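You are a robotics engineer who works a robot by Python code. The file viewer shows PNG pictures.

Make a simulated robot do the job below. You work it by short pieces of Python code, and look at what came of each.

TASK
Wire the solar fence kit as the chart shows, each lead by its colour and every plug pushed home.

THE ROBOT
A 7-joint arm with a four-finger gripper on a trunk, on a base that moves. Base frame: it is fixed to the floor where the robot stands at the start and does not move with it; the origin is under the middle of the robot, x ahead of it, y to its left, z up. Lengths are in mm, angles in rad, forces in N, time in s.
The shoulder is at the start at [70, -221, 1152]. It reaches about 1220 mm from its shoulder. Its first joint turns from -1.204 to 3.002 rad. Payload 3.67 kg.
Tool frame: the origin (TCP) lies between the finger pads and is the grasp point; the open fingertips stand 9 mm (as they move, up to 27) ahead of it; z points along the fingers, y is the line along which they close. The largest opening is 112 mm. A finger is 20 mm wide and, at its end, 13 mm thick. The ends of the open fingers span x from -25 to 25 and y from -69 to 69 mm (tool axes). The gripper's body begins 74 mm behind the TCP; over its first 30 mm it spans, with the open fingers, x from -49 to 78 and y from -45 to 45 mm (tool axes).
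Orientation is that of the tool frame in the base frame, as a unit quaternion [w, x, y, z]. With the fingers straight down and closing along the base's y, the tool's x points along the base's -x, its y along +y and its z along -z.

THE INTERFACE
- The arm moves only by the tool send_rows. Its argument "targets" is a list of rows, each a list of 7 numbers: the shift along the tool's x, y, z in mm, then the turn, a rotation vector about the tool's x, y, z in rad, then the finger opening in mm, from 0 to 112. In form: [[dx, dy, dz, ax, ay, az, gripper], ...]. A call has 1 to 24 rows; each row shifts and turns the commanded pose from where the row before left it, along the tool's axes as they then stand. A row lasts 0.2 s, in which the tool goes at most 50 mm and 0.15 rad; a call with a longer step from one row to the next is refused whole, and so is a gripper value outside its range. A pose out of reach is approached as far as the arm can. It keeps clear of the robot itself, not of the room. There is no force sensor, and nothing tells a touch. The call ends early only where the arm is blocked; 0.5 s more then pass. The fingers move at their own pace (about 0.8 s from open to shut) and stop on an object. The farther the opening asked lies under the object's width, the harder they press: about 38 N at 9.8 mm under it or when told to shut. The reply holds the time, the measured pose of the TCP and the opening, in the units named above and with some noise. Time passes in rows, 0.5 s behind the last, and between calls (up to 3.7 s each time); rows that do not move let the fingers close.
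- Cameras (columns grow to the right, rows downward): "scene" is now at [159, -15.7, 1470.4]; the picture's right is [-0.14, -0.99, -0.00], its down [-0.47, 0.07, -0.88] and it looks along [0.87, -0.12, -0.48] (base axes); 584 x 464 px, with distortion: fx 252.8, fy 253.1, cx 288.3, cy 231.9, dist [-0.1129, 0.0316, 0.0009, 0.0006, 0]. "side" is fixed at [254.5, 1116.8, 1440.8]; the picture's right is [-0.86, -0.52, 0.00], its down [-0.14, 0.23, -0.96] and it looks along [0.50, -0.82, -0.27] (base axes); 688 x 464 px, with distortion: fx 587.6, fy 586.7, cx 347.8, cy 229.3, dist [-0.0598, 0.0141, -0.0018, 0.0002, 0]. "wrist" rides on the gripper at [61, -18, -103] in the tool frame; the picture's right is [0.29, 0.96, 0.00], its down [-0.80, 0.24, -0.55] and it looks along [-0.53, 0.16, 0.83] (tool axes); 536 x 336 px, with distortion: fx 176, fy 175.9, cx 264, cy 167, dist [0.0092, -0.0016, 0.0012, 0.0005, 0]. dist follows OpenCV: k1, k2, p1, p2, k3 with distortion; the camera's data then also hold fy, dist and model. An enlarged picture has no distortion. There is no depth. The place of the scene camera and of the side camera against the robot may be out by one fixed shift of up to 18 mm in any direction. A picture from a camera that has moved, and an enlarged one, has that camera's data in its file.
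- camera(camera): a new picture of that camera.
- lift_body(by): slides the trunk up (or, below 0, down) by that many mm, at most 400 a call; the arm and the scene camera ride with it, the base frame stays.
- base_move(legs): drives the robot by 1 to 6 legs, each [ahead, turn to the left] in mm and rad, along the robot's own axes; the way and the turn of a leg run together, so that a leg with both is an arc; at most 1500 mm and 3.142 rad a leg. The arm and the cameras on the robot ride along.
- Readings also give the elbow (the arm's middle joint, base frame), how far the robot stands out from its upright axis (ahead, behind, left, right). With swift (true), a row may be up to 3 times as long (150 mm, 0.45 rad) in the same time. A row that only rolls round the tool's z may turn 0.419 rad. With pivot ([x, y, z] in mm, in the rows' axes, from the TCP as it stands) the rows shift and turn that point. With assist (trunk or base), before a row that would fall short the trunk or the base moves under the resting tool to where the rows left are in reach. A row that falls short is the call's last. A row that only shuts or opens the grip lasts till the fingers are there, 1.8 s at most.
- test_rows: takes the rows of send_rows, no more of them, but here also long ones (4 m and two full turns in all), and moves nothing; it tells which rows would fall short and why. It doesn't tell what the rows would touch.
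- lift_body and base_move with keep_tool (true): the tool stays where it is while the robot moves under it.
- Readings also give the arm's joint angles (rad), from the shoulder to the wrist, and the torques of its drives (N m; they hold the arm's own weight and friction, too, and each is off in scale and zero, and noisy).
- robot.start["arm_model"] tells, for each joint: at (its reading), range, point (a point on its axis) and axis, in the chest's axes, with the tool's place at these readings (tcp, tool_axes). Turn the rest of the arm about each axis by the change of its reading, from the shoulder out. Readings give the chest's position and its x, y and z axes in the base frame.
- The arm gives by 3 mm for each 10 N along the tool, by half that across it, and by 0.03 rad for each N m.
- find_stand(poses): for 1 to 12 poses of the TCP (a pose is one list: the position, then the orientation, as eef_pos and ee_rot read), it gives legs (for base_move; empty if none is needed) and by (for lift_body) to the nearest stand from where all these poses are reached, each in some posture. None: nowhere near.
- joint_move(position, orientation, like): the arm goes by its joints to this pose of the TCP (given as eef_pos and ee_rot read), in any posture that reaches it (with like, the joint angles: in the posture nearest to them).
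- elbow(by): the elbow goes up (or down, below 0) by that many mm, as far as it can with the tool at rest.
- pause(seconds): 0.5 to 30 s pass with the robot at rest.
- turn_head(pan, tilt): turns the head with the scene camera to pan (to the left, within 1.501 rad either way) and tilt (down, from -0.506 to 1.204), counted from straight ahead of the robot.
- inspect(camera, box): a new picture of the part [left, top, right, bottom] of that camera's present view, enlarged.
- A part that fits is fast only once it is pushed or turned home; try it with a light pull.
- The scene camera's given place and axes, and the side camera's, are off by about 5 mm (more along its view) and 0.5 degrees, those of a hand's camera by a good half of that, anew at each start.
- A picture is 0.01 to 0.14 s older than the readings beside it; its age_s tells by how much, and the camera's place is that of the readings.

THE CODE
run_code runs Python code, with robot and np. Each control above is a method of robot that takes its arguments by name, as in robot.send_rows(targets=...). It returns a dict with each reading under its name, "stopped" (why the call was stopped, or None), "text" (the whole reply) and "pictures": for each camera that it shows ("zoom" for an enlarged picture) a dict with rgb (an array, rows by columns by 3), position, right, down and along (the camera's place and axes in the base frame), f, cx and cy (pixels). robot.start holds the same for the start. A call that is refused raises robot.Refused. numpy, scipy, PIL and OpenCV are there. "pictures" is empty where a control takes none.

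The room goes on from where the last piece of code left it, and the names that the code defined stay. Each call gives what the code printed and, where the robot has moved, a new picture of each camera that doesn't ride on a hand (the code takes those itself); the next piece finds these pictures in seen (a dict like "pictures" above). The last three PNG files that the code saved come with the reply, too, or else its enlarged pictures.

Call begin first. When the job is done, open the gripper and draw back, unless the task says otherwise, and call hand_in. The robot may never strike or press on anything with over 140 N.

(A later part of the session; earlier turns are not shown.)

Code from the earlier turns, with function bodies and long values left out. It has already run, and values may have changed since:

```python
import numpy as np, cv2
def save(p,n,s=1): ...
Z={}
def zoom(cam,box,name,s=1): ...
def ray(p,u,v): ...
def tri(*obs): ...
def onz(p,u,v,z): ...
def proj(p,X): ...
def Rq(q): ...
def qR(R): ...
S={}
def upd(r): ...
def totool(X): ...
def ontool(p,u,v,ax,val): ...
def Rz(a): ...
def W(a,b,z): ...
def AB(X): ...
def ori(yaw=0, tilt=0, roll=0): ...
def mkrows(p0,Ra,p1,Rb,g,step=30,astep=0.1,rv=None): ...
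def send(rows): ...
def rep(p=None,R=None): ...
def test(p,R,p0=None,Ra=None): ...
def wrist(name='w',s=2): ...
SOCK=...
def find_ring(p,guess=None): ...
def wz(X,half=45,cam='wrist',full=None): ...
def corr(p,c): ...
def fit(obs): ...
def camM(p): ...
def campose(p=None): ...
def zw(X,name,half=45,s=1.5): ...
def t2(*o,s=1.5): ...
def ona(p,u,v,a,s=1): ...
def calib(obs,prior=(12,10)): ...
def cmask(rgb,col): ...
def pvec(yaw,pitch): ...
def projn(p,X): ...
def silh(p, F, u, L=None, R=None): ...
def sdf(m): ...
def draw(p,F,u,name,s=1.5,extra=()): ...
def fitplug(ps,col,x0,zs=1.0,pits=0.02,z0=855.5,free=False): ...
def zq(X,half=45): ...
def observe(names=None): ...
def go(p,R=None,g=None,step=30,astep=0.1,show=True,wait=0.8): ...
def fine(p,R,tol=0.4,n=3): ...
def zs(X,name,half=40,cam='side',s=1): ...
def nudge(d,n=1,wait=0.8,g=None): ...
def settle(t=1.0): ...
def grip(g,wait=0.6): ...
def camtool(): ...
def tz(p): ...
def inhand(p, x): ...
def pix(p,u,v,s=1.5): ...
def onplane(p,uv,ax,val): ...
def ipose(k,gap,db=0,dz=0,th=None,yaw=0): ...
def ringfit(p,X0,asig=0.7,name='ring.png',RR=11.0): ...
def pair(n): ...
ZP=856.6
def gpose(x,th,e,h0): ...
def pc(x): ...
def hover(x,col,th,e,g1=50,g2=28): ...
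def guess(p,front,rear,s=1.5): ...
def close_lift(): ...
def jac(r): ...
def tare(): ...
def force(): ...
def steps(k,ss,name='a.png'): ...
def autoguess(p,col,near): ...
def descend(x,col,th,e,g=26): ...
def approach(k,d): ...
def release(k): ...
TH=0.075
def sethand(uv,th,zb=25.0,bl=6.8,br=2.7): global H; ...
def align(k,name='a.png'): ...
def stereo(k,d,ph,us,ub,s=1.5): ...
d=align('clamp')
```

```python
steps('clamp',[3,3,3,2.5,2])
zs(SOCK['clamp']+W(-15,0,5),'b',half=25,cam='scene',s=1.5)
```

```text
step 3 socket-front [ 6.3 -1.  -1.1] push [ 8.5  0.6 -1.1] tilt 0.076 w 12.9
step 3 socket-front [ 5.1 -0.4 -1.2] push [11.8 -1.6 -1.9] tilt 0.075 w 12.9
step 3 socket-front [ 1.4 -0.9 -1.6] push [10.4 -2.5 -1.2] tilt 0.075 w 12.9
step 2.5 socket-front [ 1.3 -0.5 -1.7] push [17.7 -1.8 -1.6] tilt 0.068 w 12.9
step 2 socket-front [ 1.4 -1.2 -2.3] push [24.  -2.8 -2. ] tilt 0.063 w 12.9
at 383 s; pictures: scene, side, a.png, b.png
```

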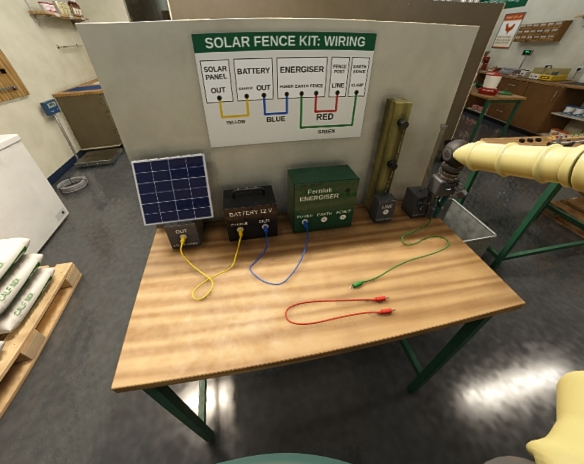

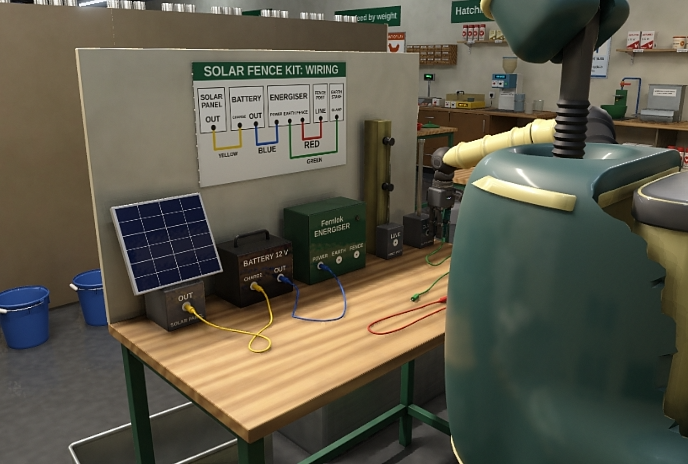

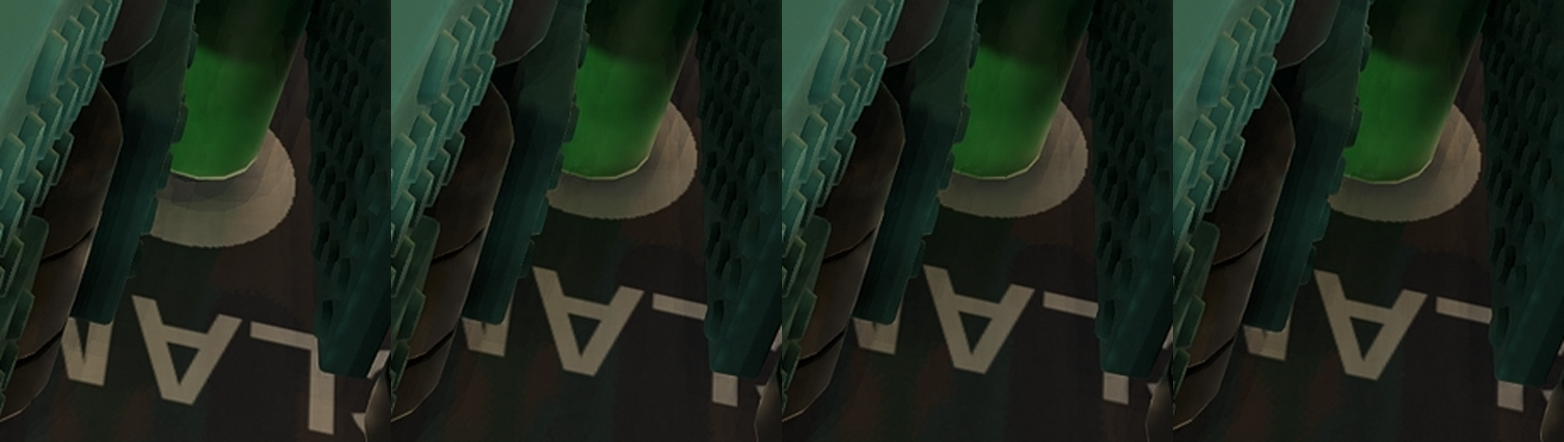

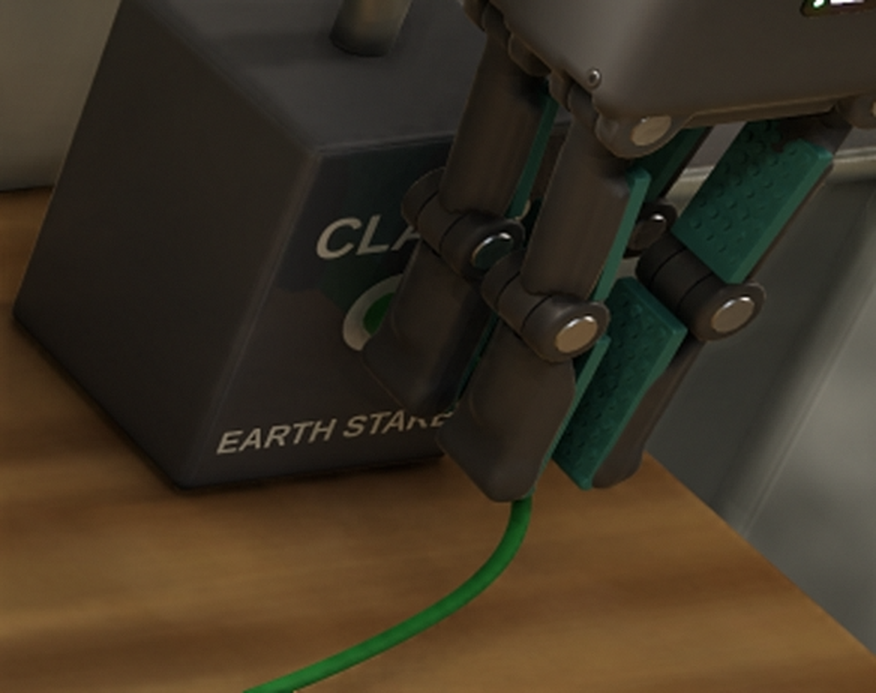

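```python
steps('clamp',[-8,-2.5,2],'c.png')
release('clamp')
go(W(930,-200,1030),ori(0.7,TH),g=60)
go(W(855,0,955),ori(1.86,TH))
zs(SOCK['clamp']+W(-15,0,0),'b',half=40)
p=zq(W(846,35,ZP),half=70); Z['a']=p
x=fitplug([p],'g',autoguess(p,'g',W(846,35,ZP)),z0=ZP,zs=0.2)
```

```text
step -8 socket-front [ 1.2 -0.8 -2.1] push [-3.1 -1.7  0.7] tilt 0.083 w 12.9
step -2.5 socket-front [ 1.7 -0.7 -1.7] push [-9.  -1.6  1.7] tilt 0.085 w 12.9
step 2 socket-front [ 1.1 -1.3 -1.7] push [-2.6  0.6  0.7] tilt 0.082 w 12.9
w 29.6
moved [-7.4  0.   3.7] tcp [1055.8 -344.2  924.9] enc [1055.1 -343.8  925. ] w 29.6 tq [34.05, -23.01, 15.19, -6.65, -0.49, 0.21, 0.29]
moved [-8.1  0.6 20.8] tcp [1047.7 -343.6  945.7] enc [1047.9 -343.8  945.9] w 29.6 tq [32.89, -24.32, 15.68, -6.47, -0.49, 0.27, 0.22]
moved [-39.7  -0.2  59.2] tcp [1007.9 -343.8 1004.9] enc [1008.2 -343.9 1004.7] w 29.6 tq [29.83, -30.6, 16.69, -5.5, -0.6, 0.3, 0.35]
tcp [ 928.8 -200.2 1030. ] w 59.8 err [-1.2 -0.2  0. ] rot(mrad) [-2.3  4.8 -0.2] q [2.6, 1.3, 0.56, 1.83, -1.32, -1.45, -0.3]
tcp [856.8   0.6 955.1] w 59.8 err [1.8 0.6 0.1] rot(mrad) [ 2.9 -5.3  3.5] q [2.41, 1.17, 0.64, 2.18, -1.33, -1.26, -1.04]
plug front [843.3  46.  856.6] yaw 1.860 pitch 0.000 [] median res 0.20
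at 400 s; pictures: scene, side, c.png, b.png, fit.png
```

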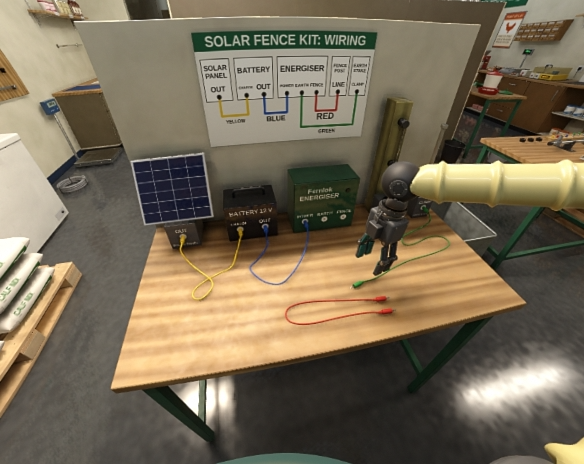

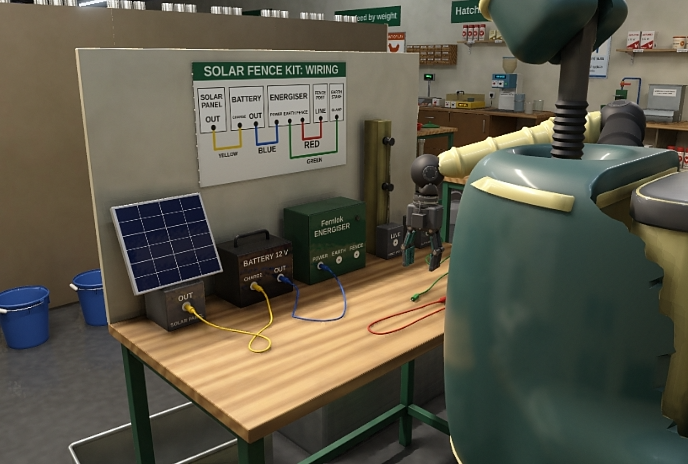

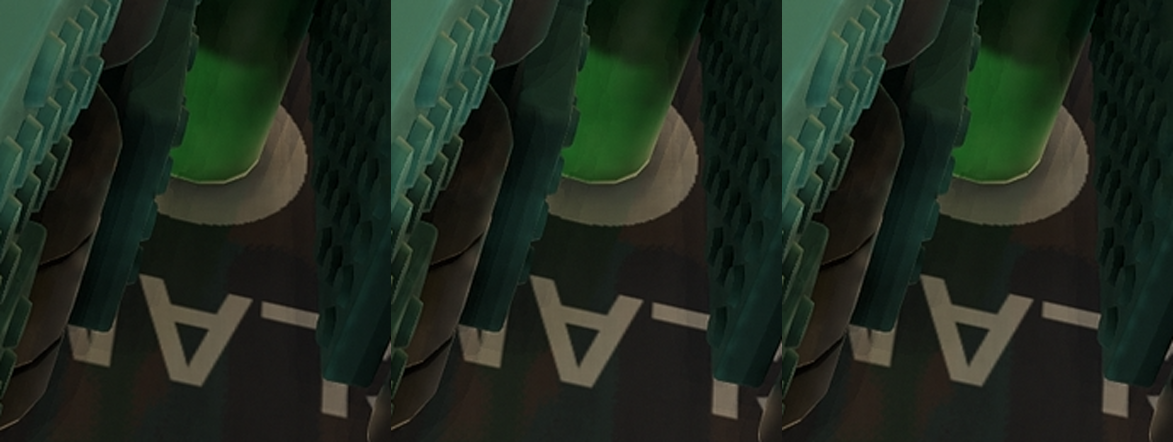

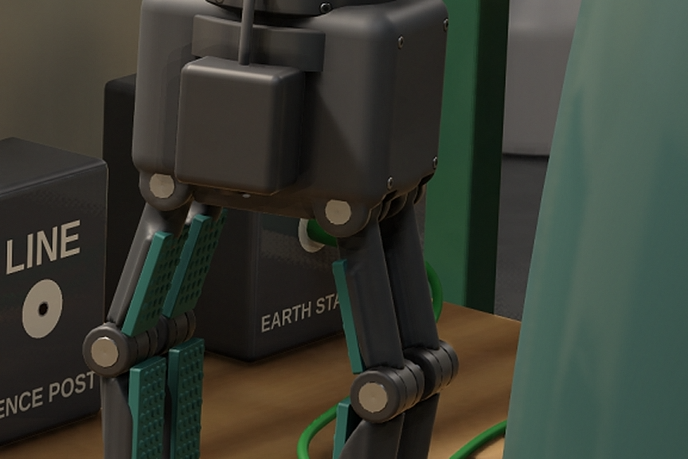

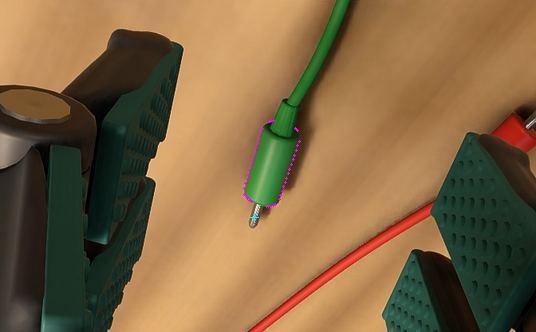

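```python
E=16.5; TH=0.08
x=hover(x,'g',TH,E)
x=descend(x,'g',TH,E)
```

```text
tcp [854.9   4.4 923.9] w 49.4 err [-0.8  0.1 -0.4] rot(mrad) [2.3 3.8 1.9] q [2.36, 1.16, 0.63, 2.18, -1.36, -1.21, -1.02]
plug front [843.7  46.9 856.6] yaw 1.860 pitch 0.000 [] median res 0.22
tcp [855.9   4.8 895.7] w 27.8 err [-0.2 -0.5  0.4] rot(mrad) [-0.9 -3.6 -7.1] q [2.32, 1.14, 0.61, 2.18, -1.41, -1.15, -1.0]
plug front [843.1  45.9 856.6] yaw 1.863 pitch -0.000 [] median res 0.21
in tool [-40.4   1.9  42.9]
w 25.6
tcp [857.1   3.7 883.7] w 25.6 err [ 0.5 -0.9  0.4] rot(mrad) [ 1.  -3.5 -0.7] q [2.28, 1.15, 0.62, 2.17, -1.43, -1.14, -1.01]
moved [-0.6  1.2 -5.2] tcp [856.5   4.9 878.5] enc [855.    4.5 878.3] w 25.6 tq [25.26, -17.71, 13.23, -2.45, -0.55, 0.33, 0.27]
press 1.3 bench z 849.6
plug front [844.4  46.9 856.6] yaw 1.862 pitch 0.000 [] median res 0.20
in tool [-41.9   1.1  25.5] [-99.7   0.    7.7]
at 408 s; pictures: scene, side, fit.png
```

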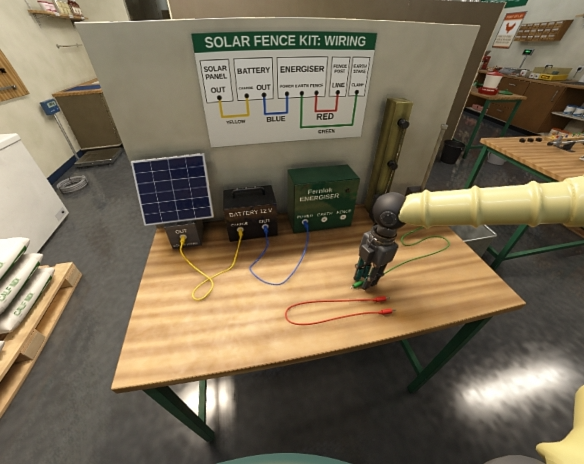

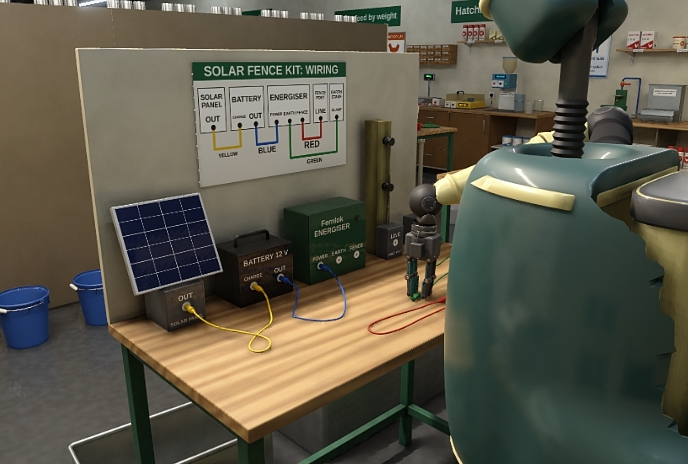

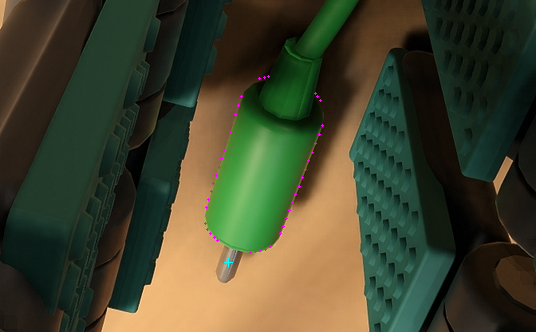

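```python
u=AB(pvec(x[3],0)); nudge([0,0,3]); nudge(1.5*u); nudge([0,0,-3])
p=zq(pc(x)); x=fitplug([p],'g',x[[0,1,3]],z0=ZP,zs=0.2); print(inhand(p,x)[0])
grip(18); grip(0); nudge([0,0,25],n=3)
pin=zq(S['p']+S['R']@np.array([-40,0,22])); Z['pin']=pin; save(pin,'a.png',1.5)
zs(S['p']+S['R']@np.array([-20,0,5]),'b',half=35)
```

```text
moved [ 0.8 -1.1  1.9] tcp [857.3   3.8 880.5] enc [855.6   4.  881. ] w 25.6 tq [27.13, -17.51, 15.23, -2.27, -0.41, 0.22, 0.25]
moved [-0.3  1.5 -1.2] tcp [856.9   5.3 879.2] enc [856.9   5.8 879.1] w 25.6 tq [26.62, -17.96, 14.68, -1.86, -0.39, 0.22, 0.23]
moved [ 0.2  0.7 -0.3] tcp [857.2   6.  878.9] enc [857.1   6.  878.9] w 25.6 tq [24.86, -17.4, 13.29, -1.57, -0.43, 0.65, 0.22]
plug front [843.5  46.7 856.6] yaw 1.862 pitch -0.000 [] median res 0.17
[-41.1   1.6  25.6]
w 17.8
w 12.8
moved [ 0.1  0.1 23.3] tcp [856.4   6.  901.9] enc [856.    5.8 901.7] w 12.8 tq [26.26, -18.69, 15.12, -2.53, -0.39, 0.19, 0.3]
at 417 s; pictures: scene, side, fit.png, a.png, b.png
```

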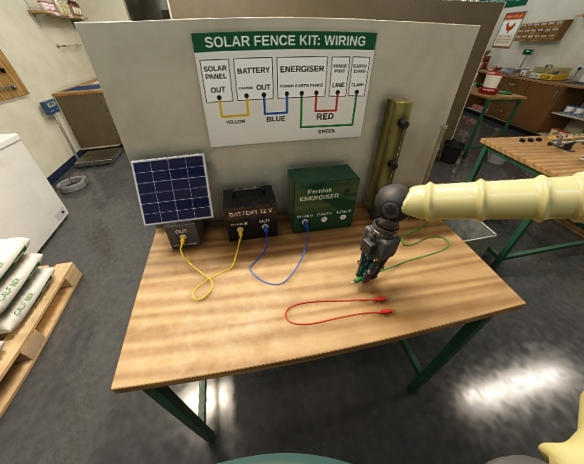

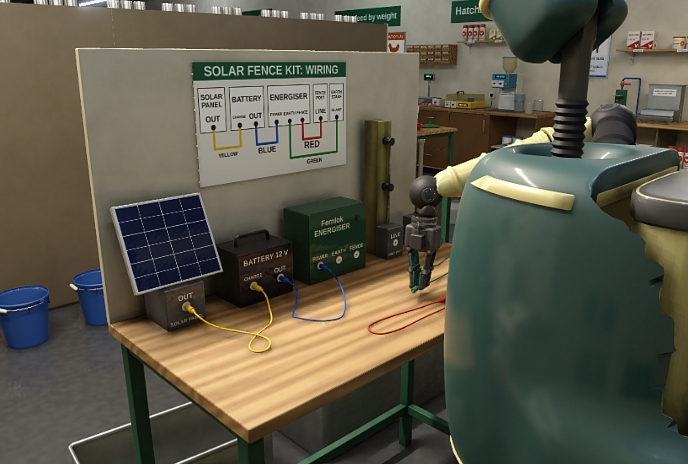

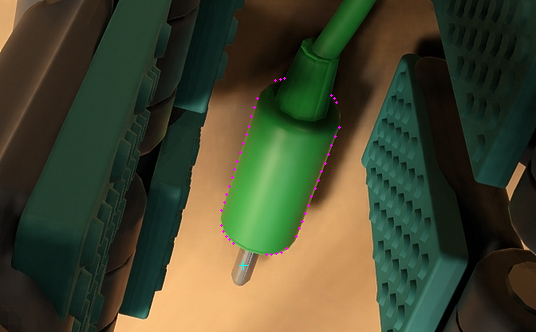

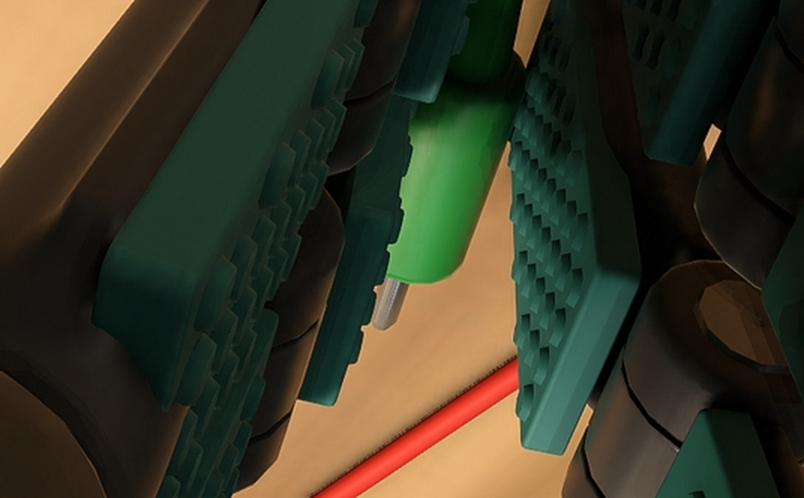

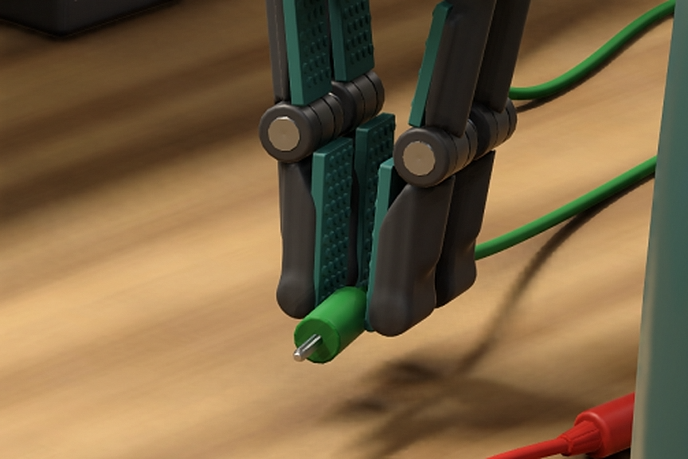

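```python
X,e=tri((Z['pin'],*pix(0,385,318)),(Z['b'],299,356)); print(totool(X),e)
sethand((385,318),0.105,zb=26.7,bl=12,br=2)
go(W(880,10,965),ori(1.4,TH),step=20)
go(W(930,45,965),ori(0.3,0.1),step=20)
P,R=ipose('earth',70,dz=15); go(P,R,step=15)
P,R=ipose('earth',28); go(P,R,step=15,wait=1.5)
d=align('earth')
zs(SOCK['earth']+W(-15,0,5),'b',half=25,cam='scene',s=1.5)
zs(SOCK['earth']+W(-15,0,5),'c',half=35)
```

```text
[-55.3   1.4  28.4] [0.1, 0.1]
{'th': 0.105, 'br': 2, 'B': array([-53.6,   1.6,  26.7]), 'F': array([-41.7,   1.6,  25.8])}
tcp [879.8   9.9 964.6] w 12.8 err [-0.2 -0.1 -0.4] rot(mrad) [-0.5 -2.8  0. ] q [2.41, 1.12, 0.64, 2.14, -1.32, -1.21, -0.58]
tcp [929.2  44.  964.6] w 12.8 err [-0.8 -1.  -0.4] rot(mrad) [-0.3  1.2 -1.6] q [2.4, 0.94, 0.6, 2.09, -1.33, -1.07, 0.59]
tcp [995.1  56.6 934.7] w 12.7 err [ 1.4  0.1 -0.6] rot(mrad) [-1.7  1.6  2.9] q [2.29, 0.81, 0.62, 1.94, -1.32, -1.0, 0.86]
tcp [1035.1   56.   919.8] w 12.7 err [-0.6 -0.6 -0.5] rot(mrad) [-3.3  1.7 -4.7] q [2.22, 0.77, 0.64, 1.84, -1.29, -0.99, 0.82]
socket-ball [16.5  0.3 -0.2]  tip gap 14.5 ring vs map [-0.1 -0.8  0.1] 78 res 0.03
at 429 s; pictures: scene, side, a.png, b.png, c.png
```

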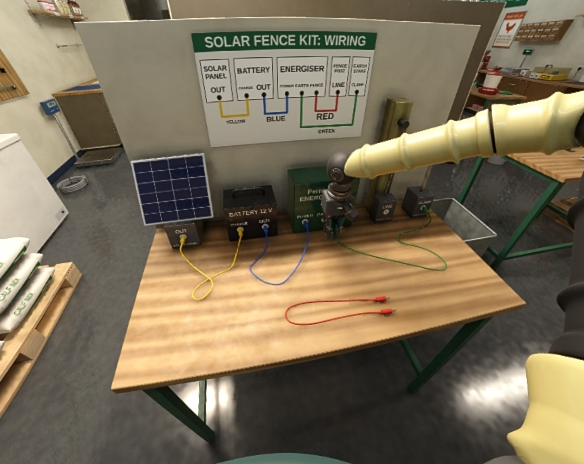

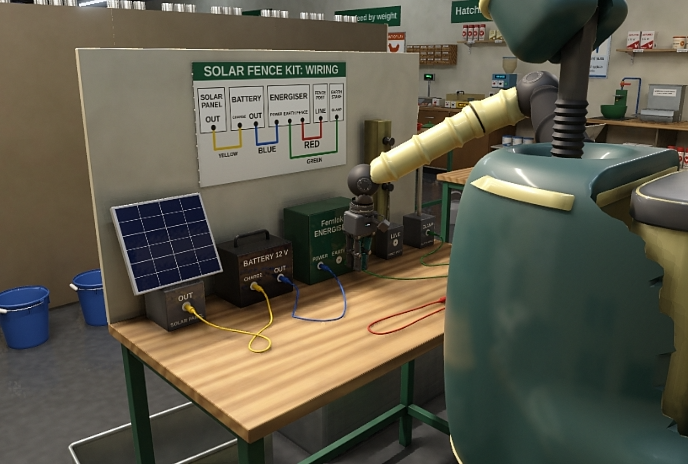

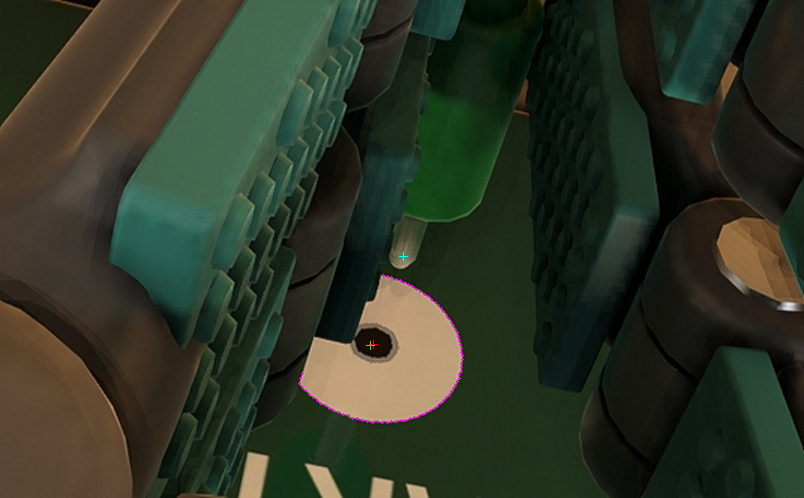

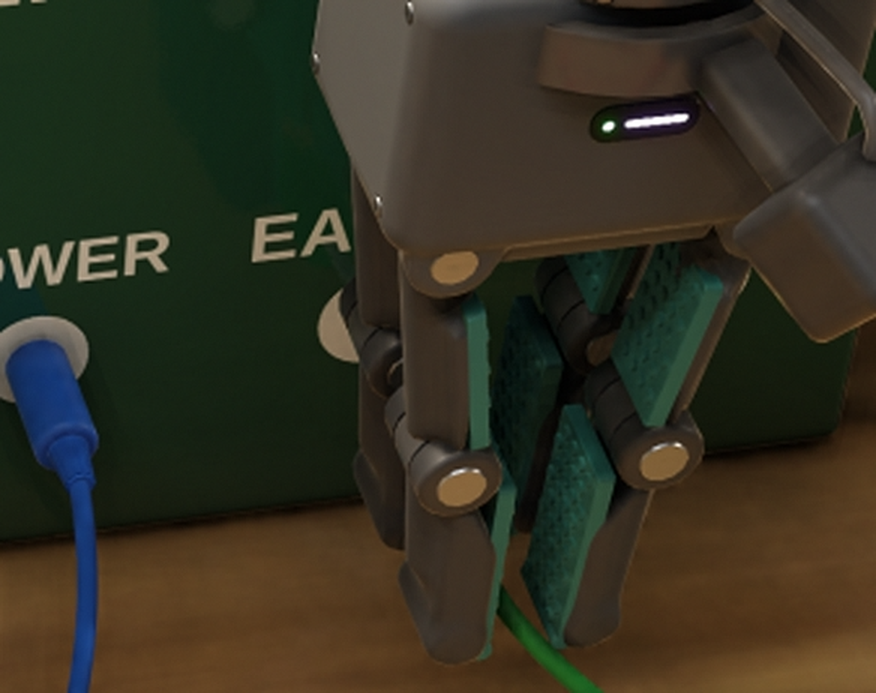

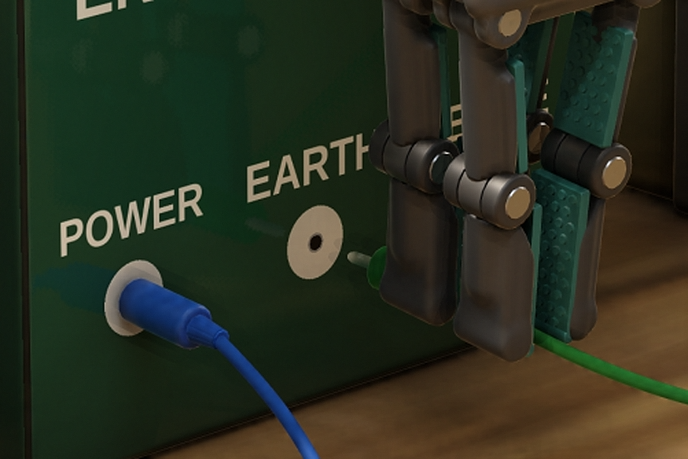

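```python
d2=stereo('earth',d,Z['c'],(315,242),(353,257),s=1)
dm=(d+d2)/2
nudge([dm[0]-6,dm[1],dm[2]],n=3,wait=1.5); d=align('earth')
zs(SOCK['earth']+W(-15,0,5),'c',half=35,s=1.3)
```

```text
stereo [15.7  0.1  0.6] res [0.4 0.5 0.  0.3]
moved [10.3  1.1  1. ] tcp [1045.5   57.   920.8] enc [1045.5   57.2  920.5] w 12.7 tq [39.72, -11.1, 15.09, -6.77, -0.61, 0.29, 0.24]
socket-ball [ 6.3 -0.2 -0.9]  tip gap 4.3 ring vs map [-0.1 -0.3  0.1] 63 res 0.03
at 432 s; pictures: scene, side, a.png, c.png
```

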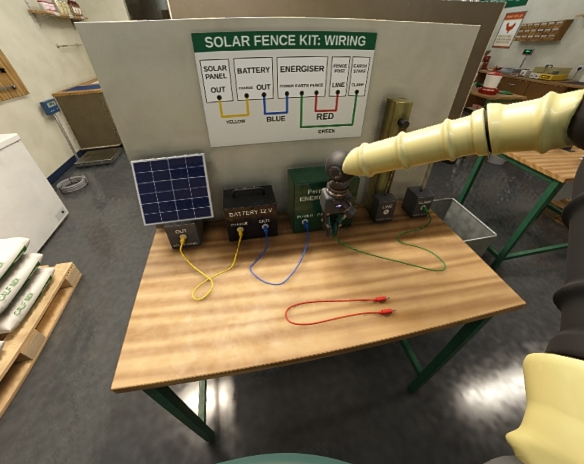

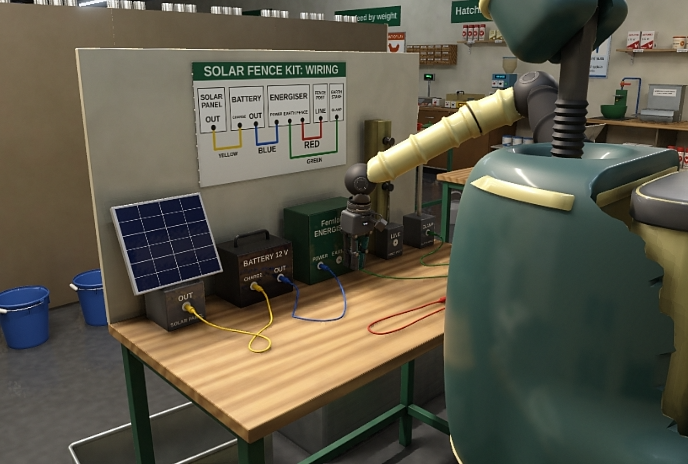

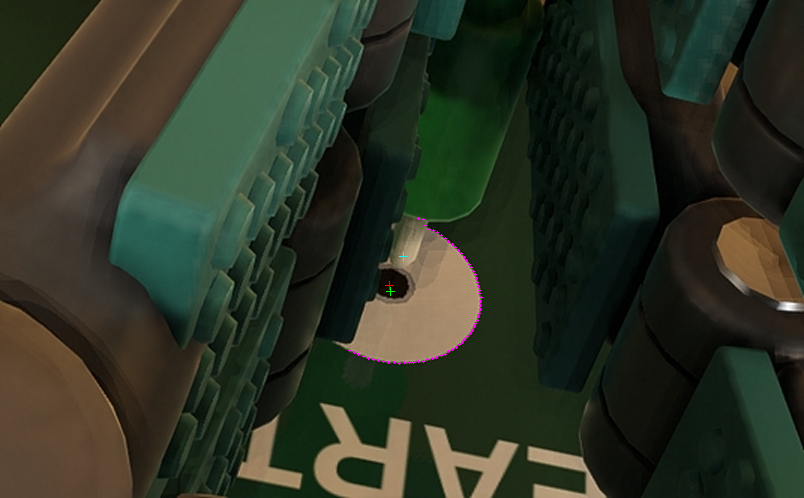

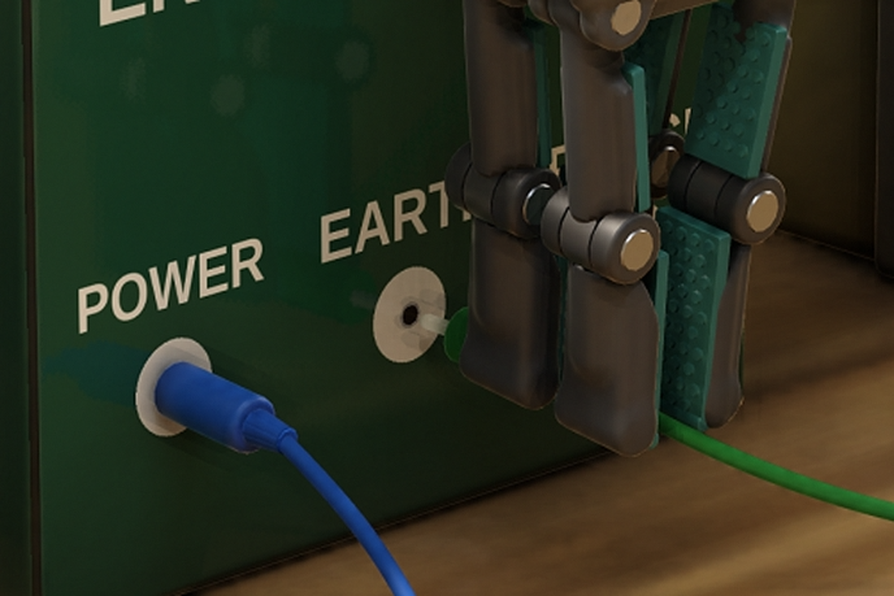

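```python
d2=stereo('earth',d,Z['c'],(410,314),(428,321),s=1.3)
nudge([1.5,-0.2,-0.4]); tare()
steps('earth',[3,3,3])
```

```text
stereo [ 5.7 -0.3 -0.2] res [1.  1.2 0.1 0.8]
moved [ 2.  -0.4 -0.4] tcp [1047.5   56.7  920.4] enc [1047.2   56.3  920.1] w 12.7 tq [40.49, -10.44, 14.76, -6.72, -0.6, 0.25, 0.23]
step 3 socket-front [13.9  0.1  0.4] push [ 0.1  0.1 -0.5] tilt 0.103 w 12.7
step 3 socket-front [10.9  0.1 -0.6] push [ 1.6 -0.8 -1.4] tilt 0.105 w 12.7
step 3 socket-front [ 9.5  0.2 -0.5] push [ 3.2  0.1 -1.8] tilt 0.103 w 12.7
at 438 s; pictures: scene, side, a.png
```

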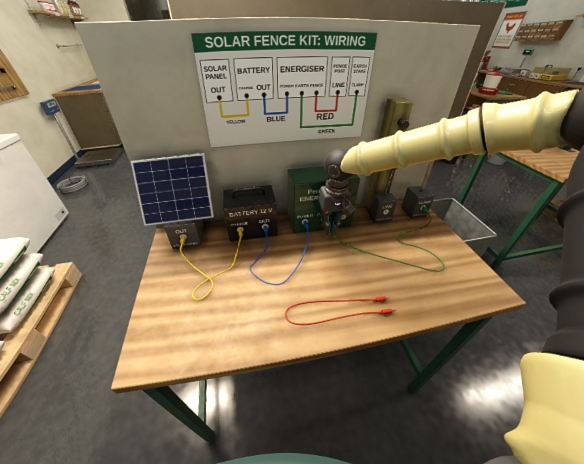

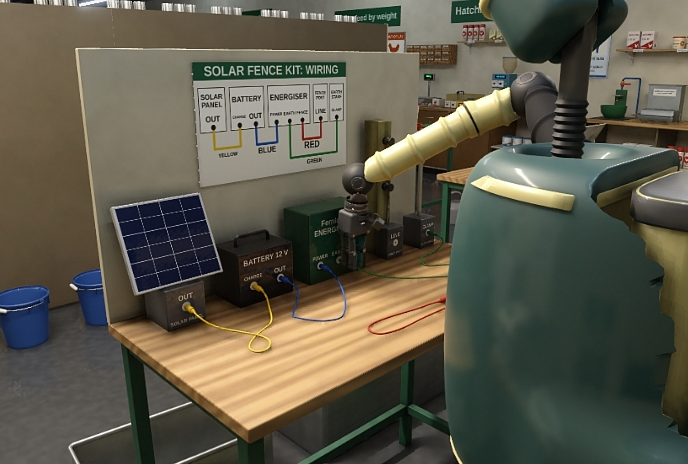

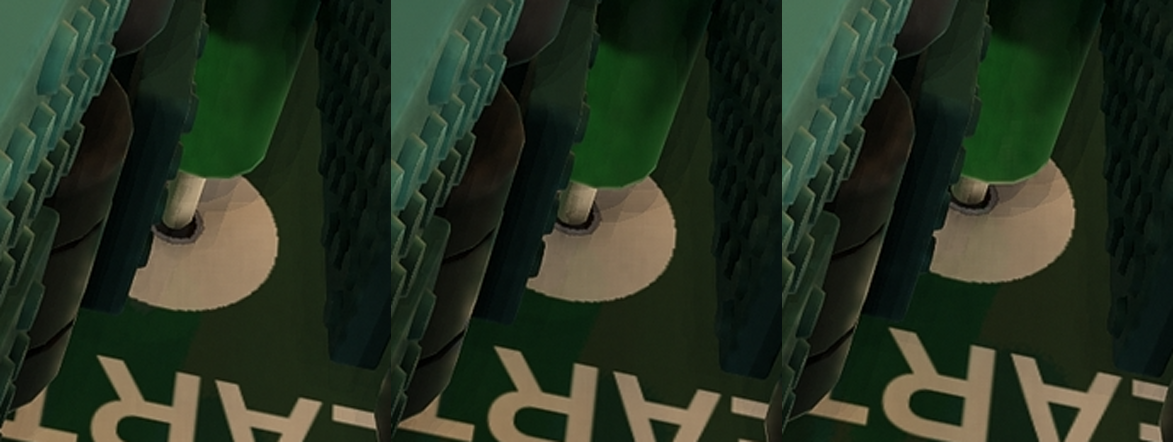

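```python
steps('earth',[3,3,3,2.5,2])
```

```text
step 3 socket-front [ 6.7 -0.3 -0.7] push [ 5.2  0.9 -1.7] tilt 0.102 w 12.7
step 3 socket-front [ 4.9  0.1 -0.3] push [11.2 -0.1 -3.1] tilt 0.100 w 12.7
step 3 socket-front [ 2.7  0.1 -0.1] push [10.2 -0.5 -1.8] tilt 0.097 w 12.7
step 2.5 socket-front [ 1.1 -0.   0.4] push [13.3 -0.5 -1.8] tilt 0.094 w 12.7
step 2 socket-front [ 1.4 -0.4  0.5] push [18.7 -1.  -2. ] tilt 0.088 w 12.7
at 445 s; pictures: scene, side, a.png
```

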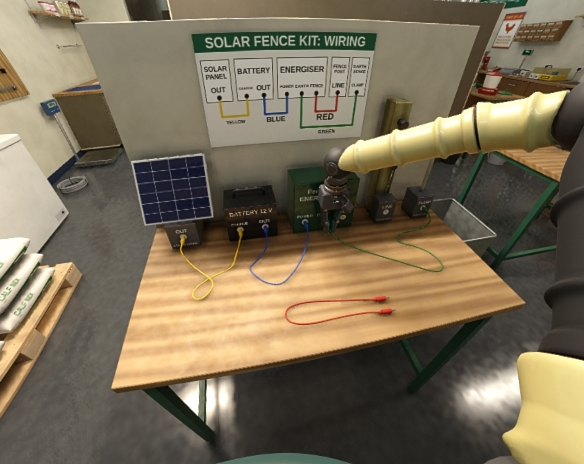

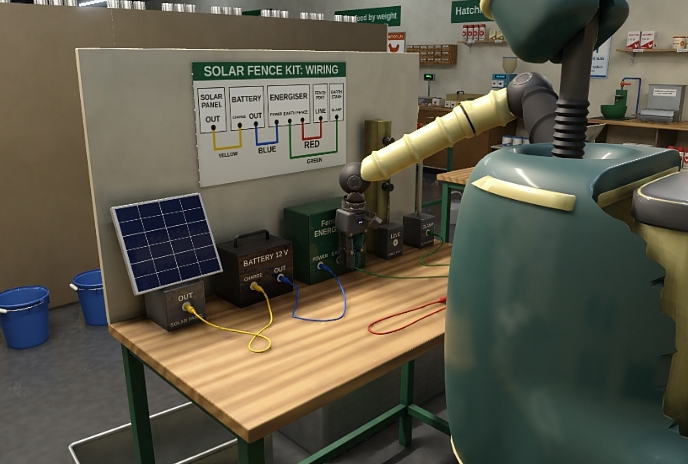

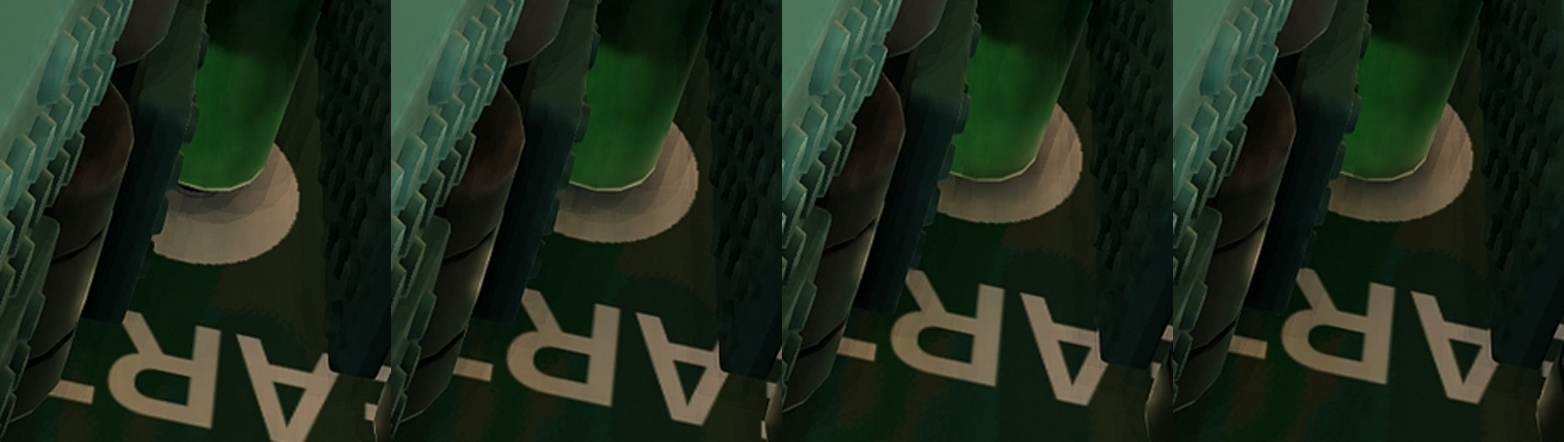

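```python
steps('earth',[1]); steps('earth',[-7.5,-2,2],'c.png')
release('earth')
go(W(880,20,1010),ori(-0.8,TH),g=60)
zs(SOCK['earth']+W(-15,20,0),'b',half=40)
go(W(775,10,955),ori(-1.7,TH))
p=zq(W(765,-25,ZP),half=80); Z['a']=p; save(p,'a.png',1.5)
```

```text
step 1 socket-front [ 0.8 -0.7  0. ] push [21.4 -1.8 -2.2] tilt 0.086 w 12.7
step -7.5 socket-front [ 1.2 -0.4  0.3] push [ 0.5 -3.1 -1. ] tilt 0.102 w 12.7
step -2 socket-front [ 0.9 -0.5  0.4] push [-4.8 -1.2 -0.4] tilt 0.106 w 12.7
step 2 socket-front [ 1.4 -0.8  0.6] push [ 0.3 -2.1 -0.9] tilt 0.103 w 12.7
w 29.8
moved [-8.2  1.1  4.3] tcp [1055.    56.8  924.3] enc [1054.3   56.9  924.7] w 29.8 tq [39.86, -11.01, 14.6, -6.88, -0.6, 0.31, 0.27]
moved [-8.2 -0.2 19.9] tcp [1046.8   56.6  944.2] enc [1046.9   56.4  943.8] w 29.8 tq [39.0, -11.42, 14.78, -7.18, -0.59, 0.23, 0.28]
moved [-39.8   1.6  59. ] tcp [1007.    58.3 1003.2] enc [1006.5   58.2 1003.2] w 29.8 tq [35.33, -14.51, 14.92, -7.8, -0.56, 0.22, 0.2]
tcp [ 878.6   18.3 1010. ] w 59.5 err [-1.4 -1.7  0. ] rot(mrad) [-0.8  0.4  0.1] q [2.63, 0.92, 0.44, 2.17, -1.26, -1.14, 1.67]
tcp [776.3  11.3 954.7] w 59.5 err [ 1.3  1.3 -0.3] rot(mrad) [ 5.6 -6.3  4.2] q [2.75, 0.93, 0.22, 2.38, -1.35, -1.05, 2.66]
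at 463 s; pictures: scene, side, c.png, b.png, a.png
```

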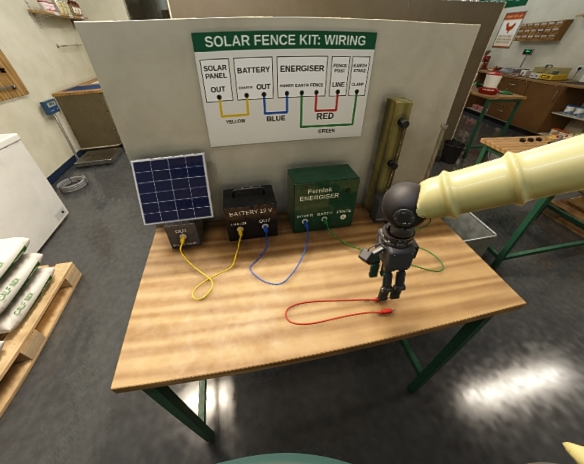

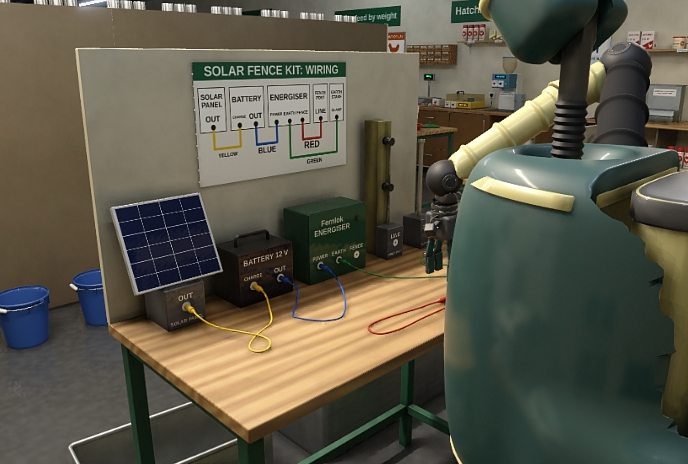

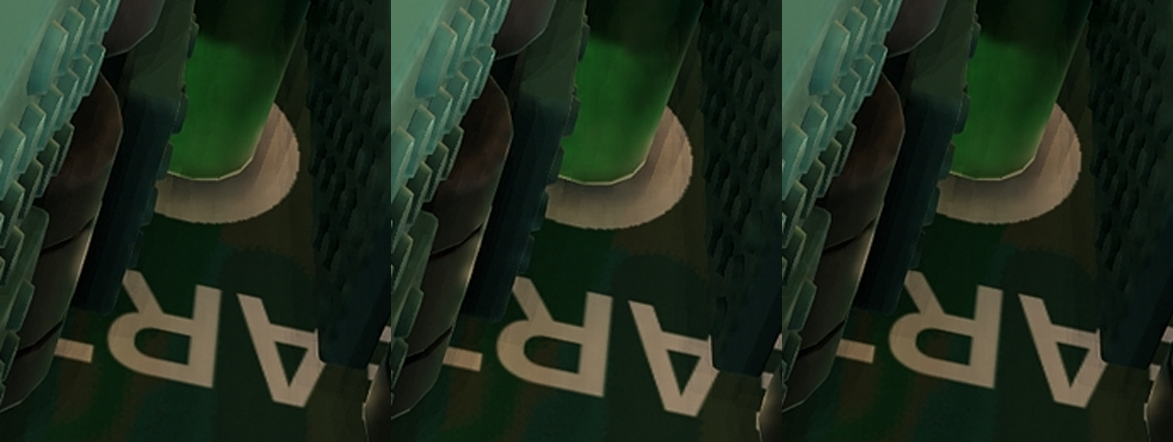

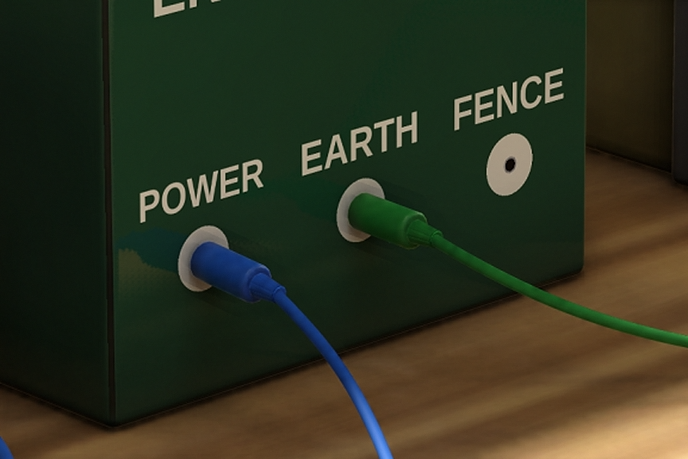

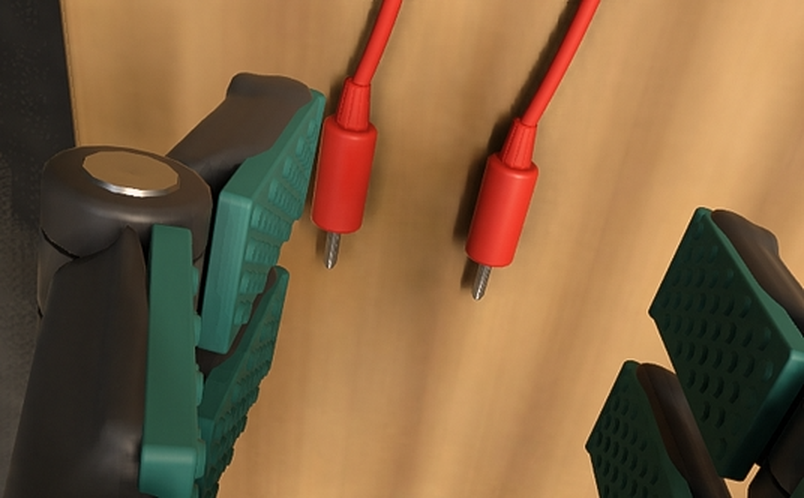

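```python
p=Z['a']
xs=[fitplug([p],'r',autoguess(p,'r',onz(p,*pix(0,*uv),ZP)),z0=ZP,zs=0.2) for uv in ((345,180),(500,210))]
x=xs[1]
E=16; TH=0.08
x=hover(x,'r',TH,E)
```

```text
plug front [747.  -19.5 856.6] yaw -1.634 pitch -0.000 [] median res 0.14
plug front [786.6 -22.  856.6] yaw -1.632 pitch -0.000 [] median res 0.12
tcp [789.7  20.3 923.4] w 49.6 err [ 0.4 -0.6 -0.9] rot(mrad) [ -1.5   4.6 -11.4] q [2.64, 0.89, 0.26, 2.36, -1.39, -1.0, 2.65]
plug front [786.4 -21.4 856.6] yaw -1.634 pitch -0.001 [] median res 0.06
tcp [787.9  21.6 896.4] w 27.7 err [-1.2  0.1  1.1] rot(mrad) [-2.1 -3.6  5.8] q [2.57, 0.88, 0.25, 2.36, -1.47, -0.95, 2.69]
plug front [784.9 -22.5 856.6] yaw -1.629 pitch 0.000 [] median res 0.06
in tool [-40.8  -0.2  43.6]
at 467 s; pictures: scene, side, fit.png
```

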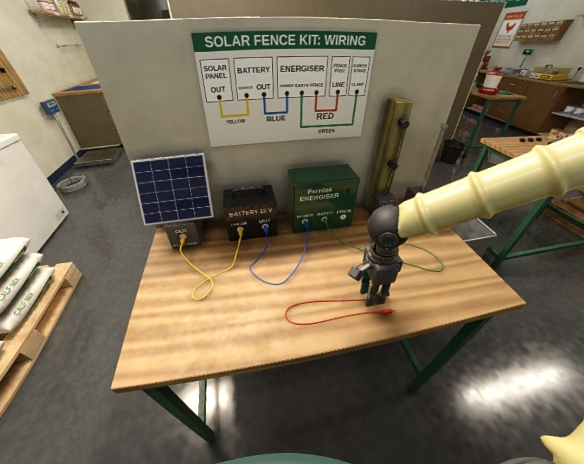

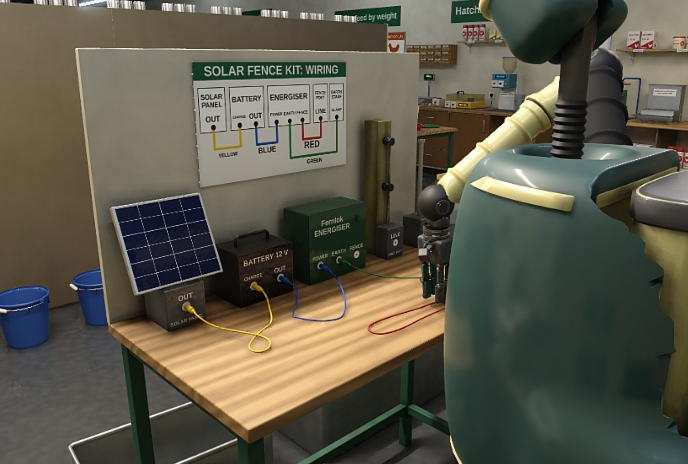

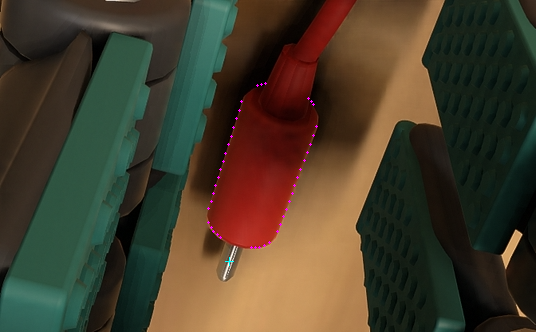

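```python
x=descend(x,'r',TH,E)
Ft,ut=inhand(zq(pc(x)),x)
if -42<Ft[0]<-38.5:
    grip(18); grip(0); nudge([0,0,25],n=3)
    pin=zq(S['p']+S['R']@np.array([-40,0,22])); Z['pin']=pin; save(pin,'a.png',1.5)
    zs(S['p']+S['R']@np.array([-20,0,5]),'b',half=30,cam='scene',s=1.3)
```

```text
w 25.4
tcp [787.2  20.8 883.3] w 25.4 err [ 0.7  0.3 -0. ] rot(mrad) [ 0.1 -2.9  1.9] q [2.54, 0.88, 0.25, 2.36, -1.5, -0.94, 2.71]
moved [-0.6 -1.  -3.6] tcp [786.5  19.8 879.7] enc [785.9  18.9 879.6] w 25.4 tq [21.79, -16.88, 9.34, -1.47, -0.29, 1.18, 0.32]
press 2.9 bench z 850.8
moved [-0.4  0.  -0.3] tcp [786.2  19.8 879.3] enc [785.5  19.3 879.7] w 25.4 tq [23.26, -17.99, 9.49, -1.39, -0.26, 0.44, 0.38]
plug front [786.2 -21.4 856.6] yaw -1.621 pitch 0.001 [] median res 0.14
in tool [-39.7   1.8  25.7] [-99.7   0.8   7.9]
w 18.4
w 13.1
moved [-0.8 -0.6 24.7] tcp [785.9  20.6 903.5] enc [786.2  20.7 903.8] w 13.1 tq [24.14, -19.43, 10.94, -3.54, -0.53, 0.04, 0.34]
at 477 s; pictures: scene, side, fit.png, a.png, b.png
```

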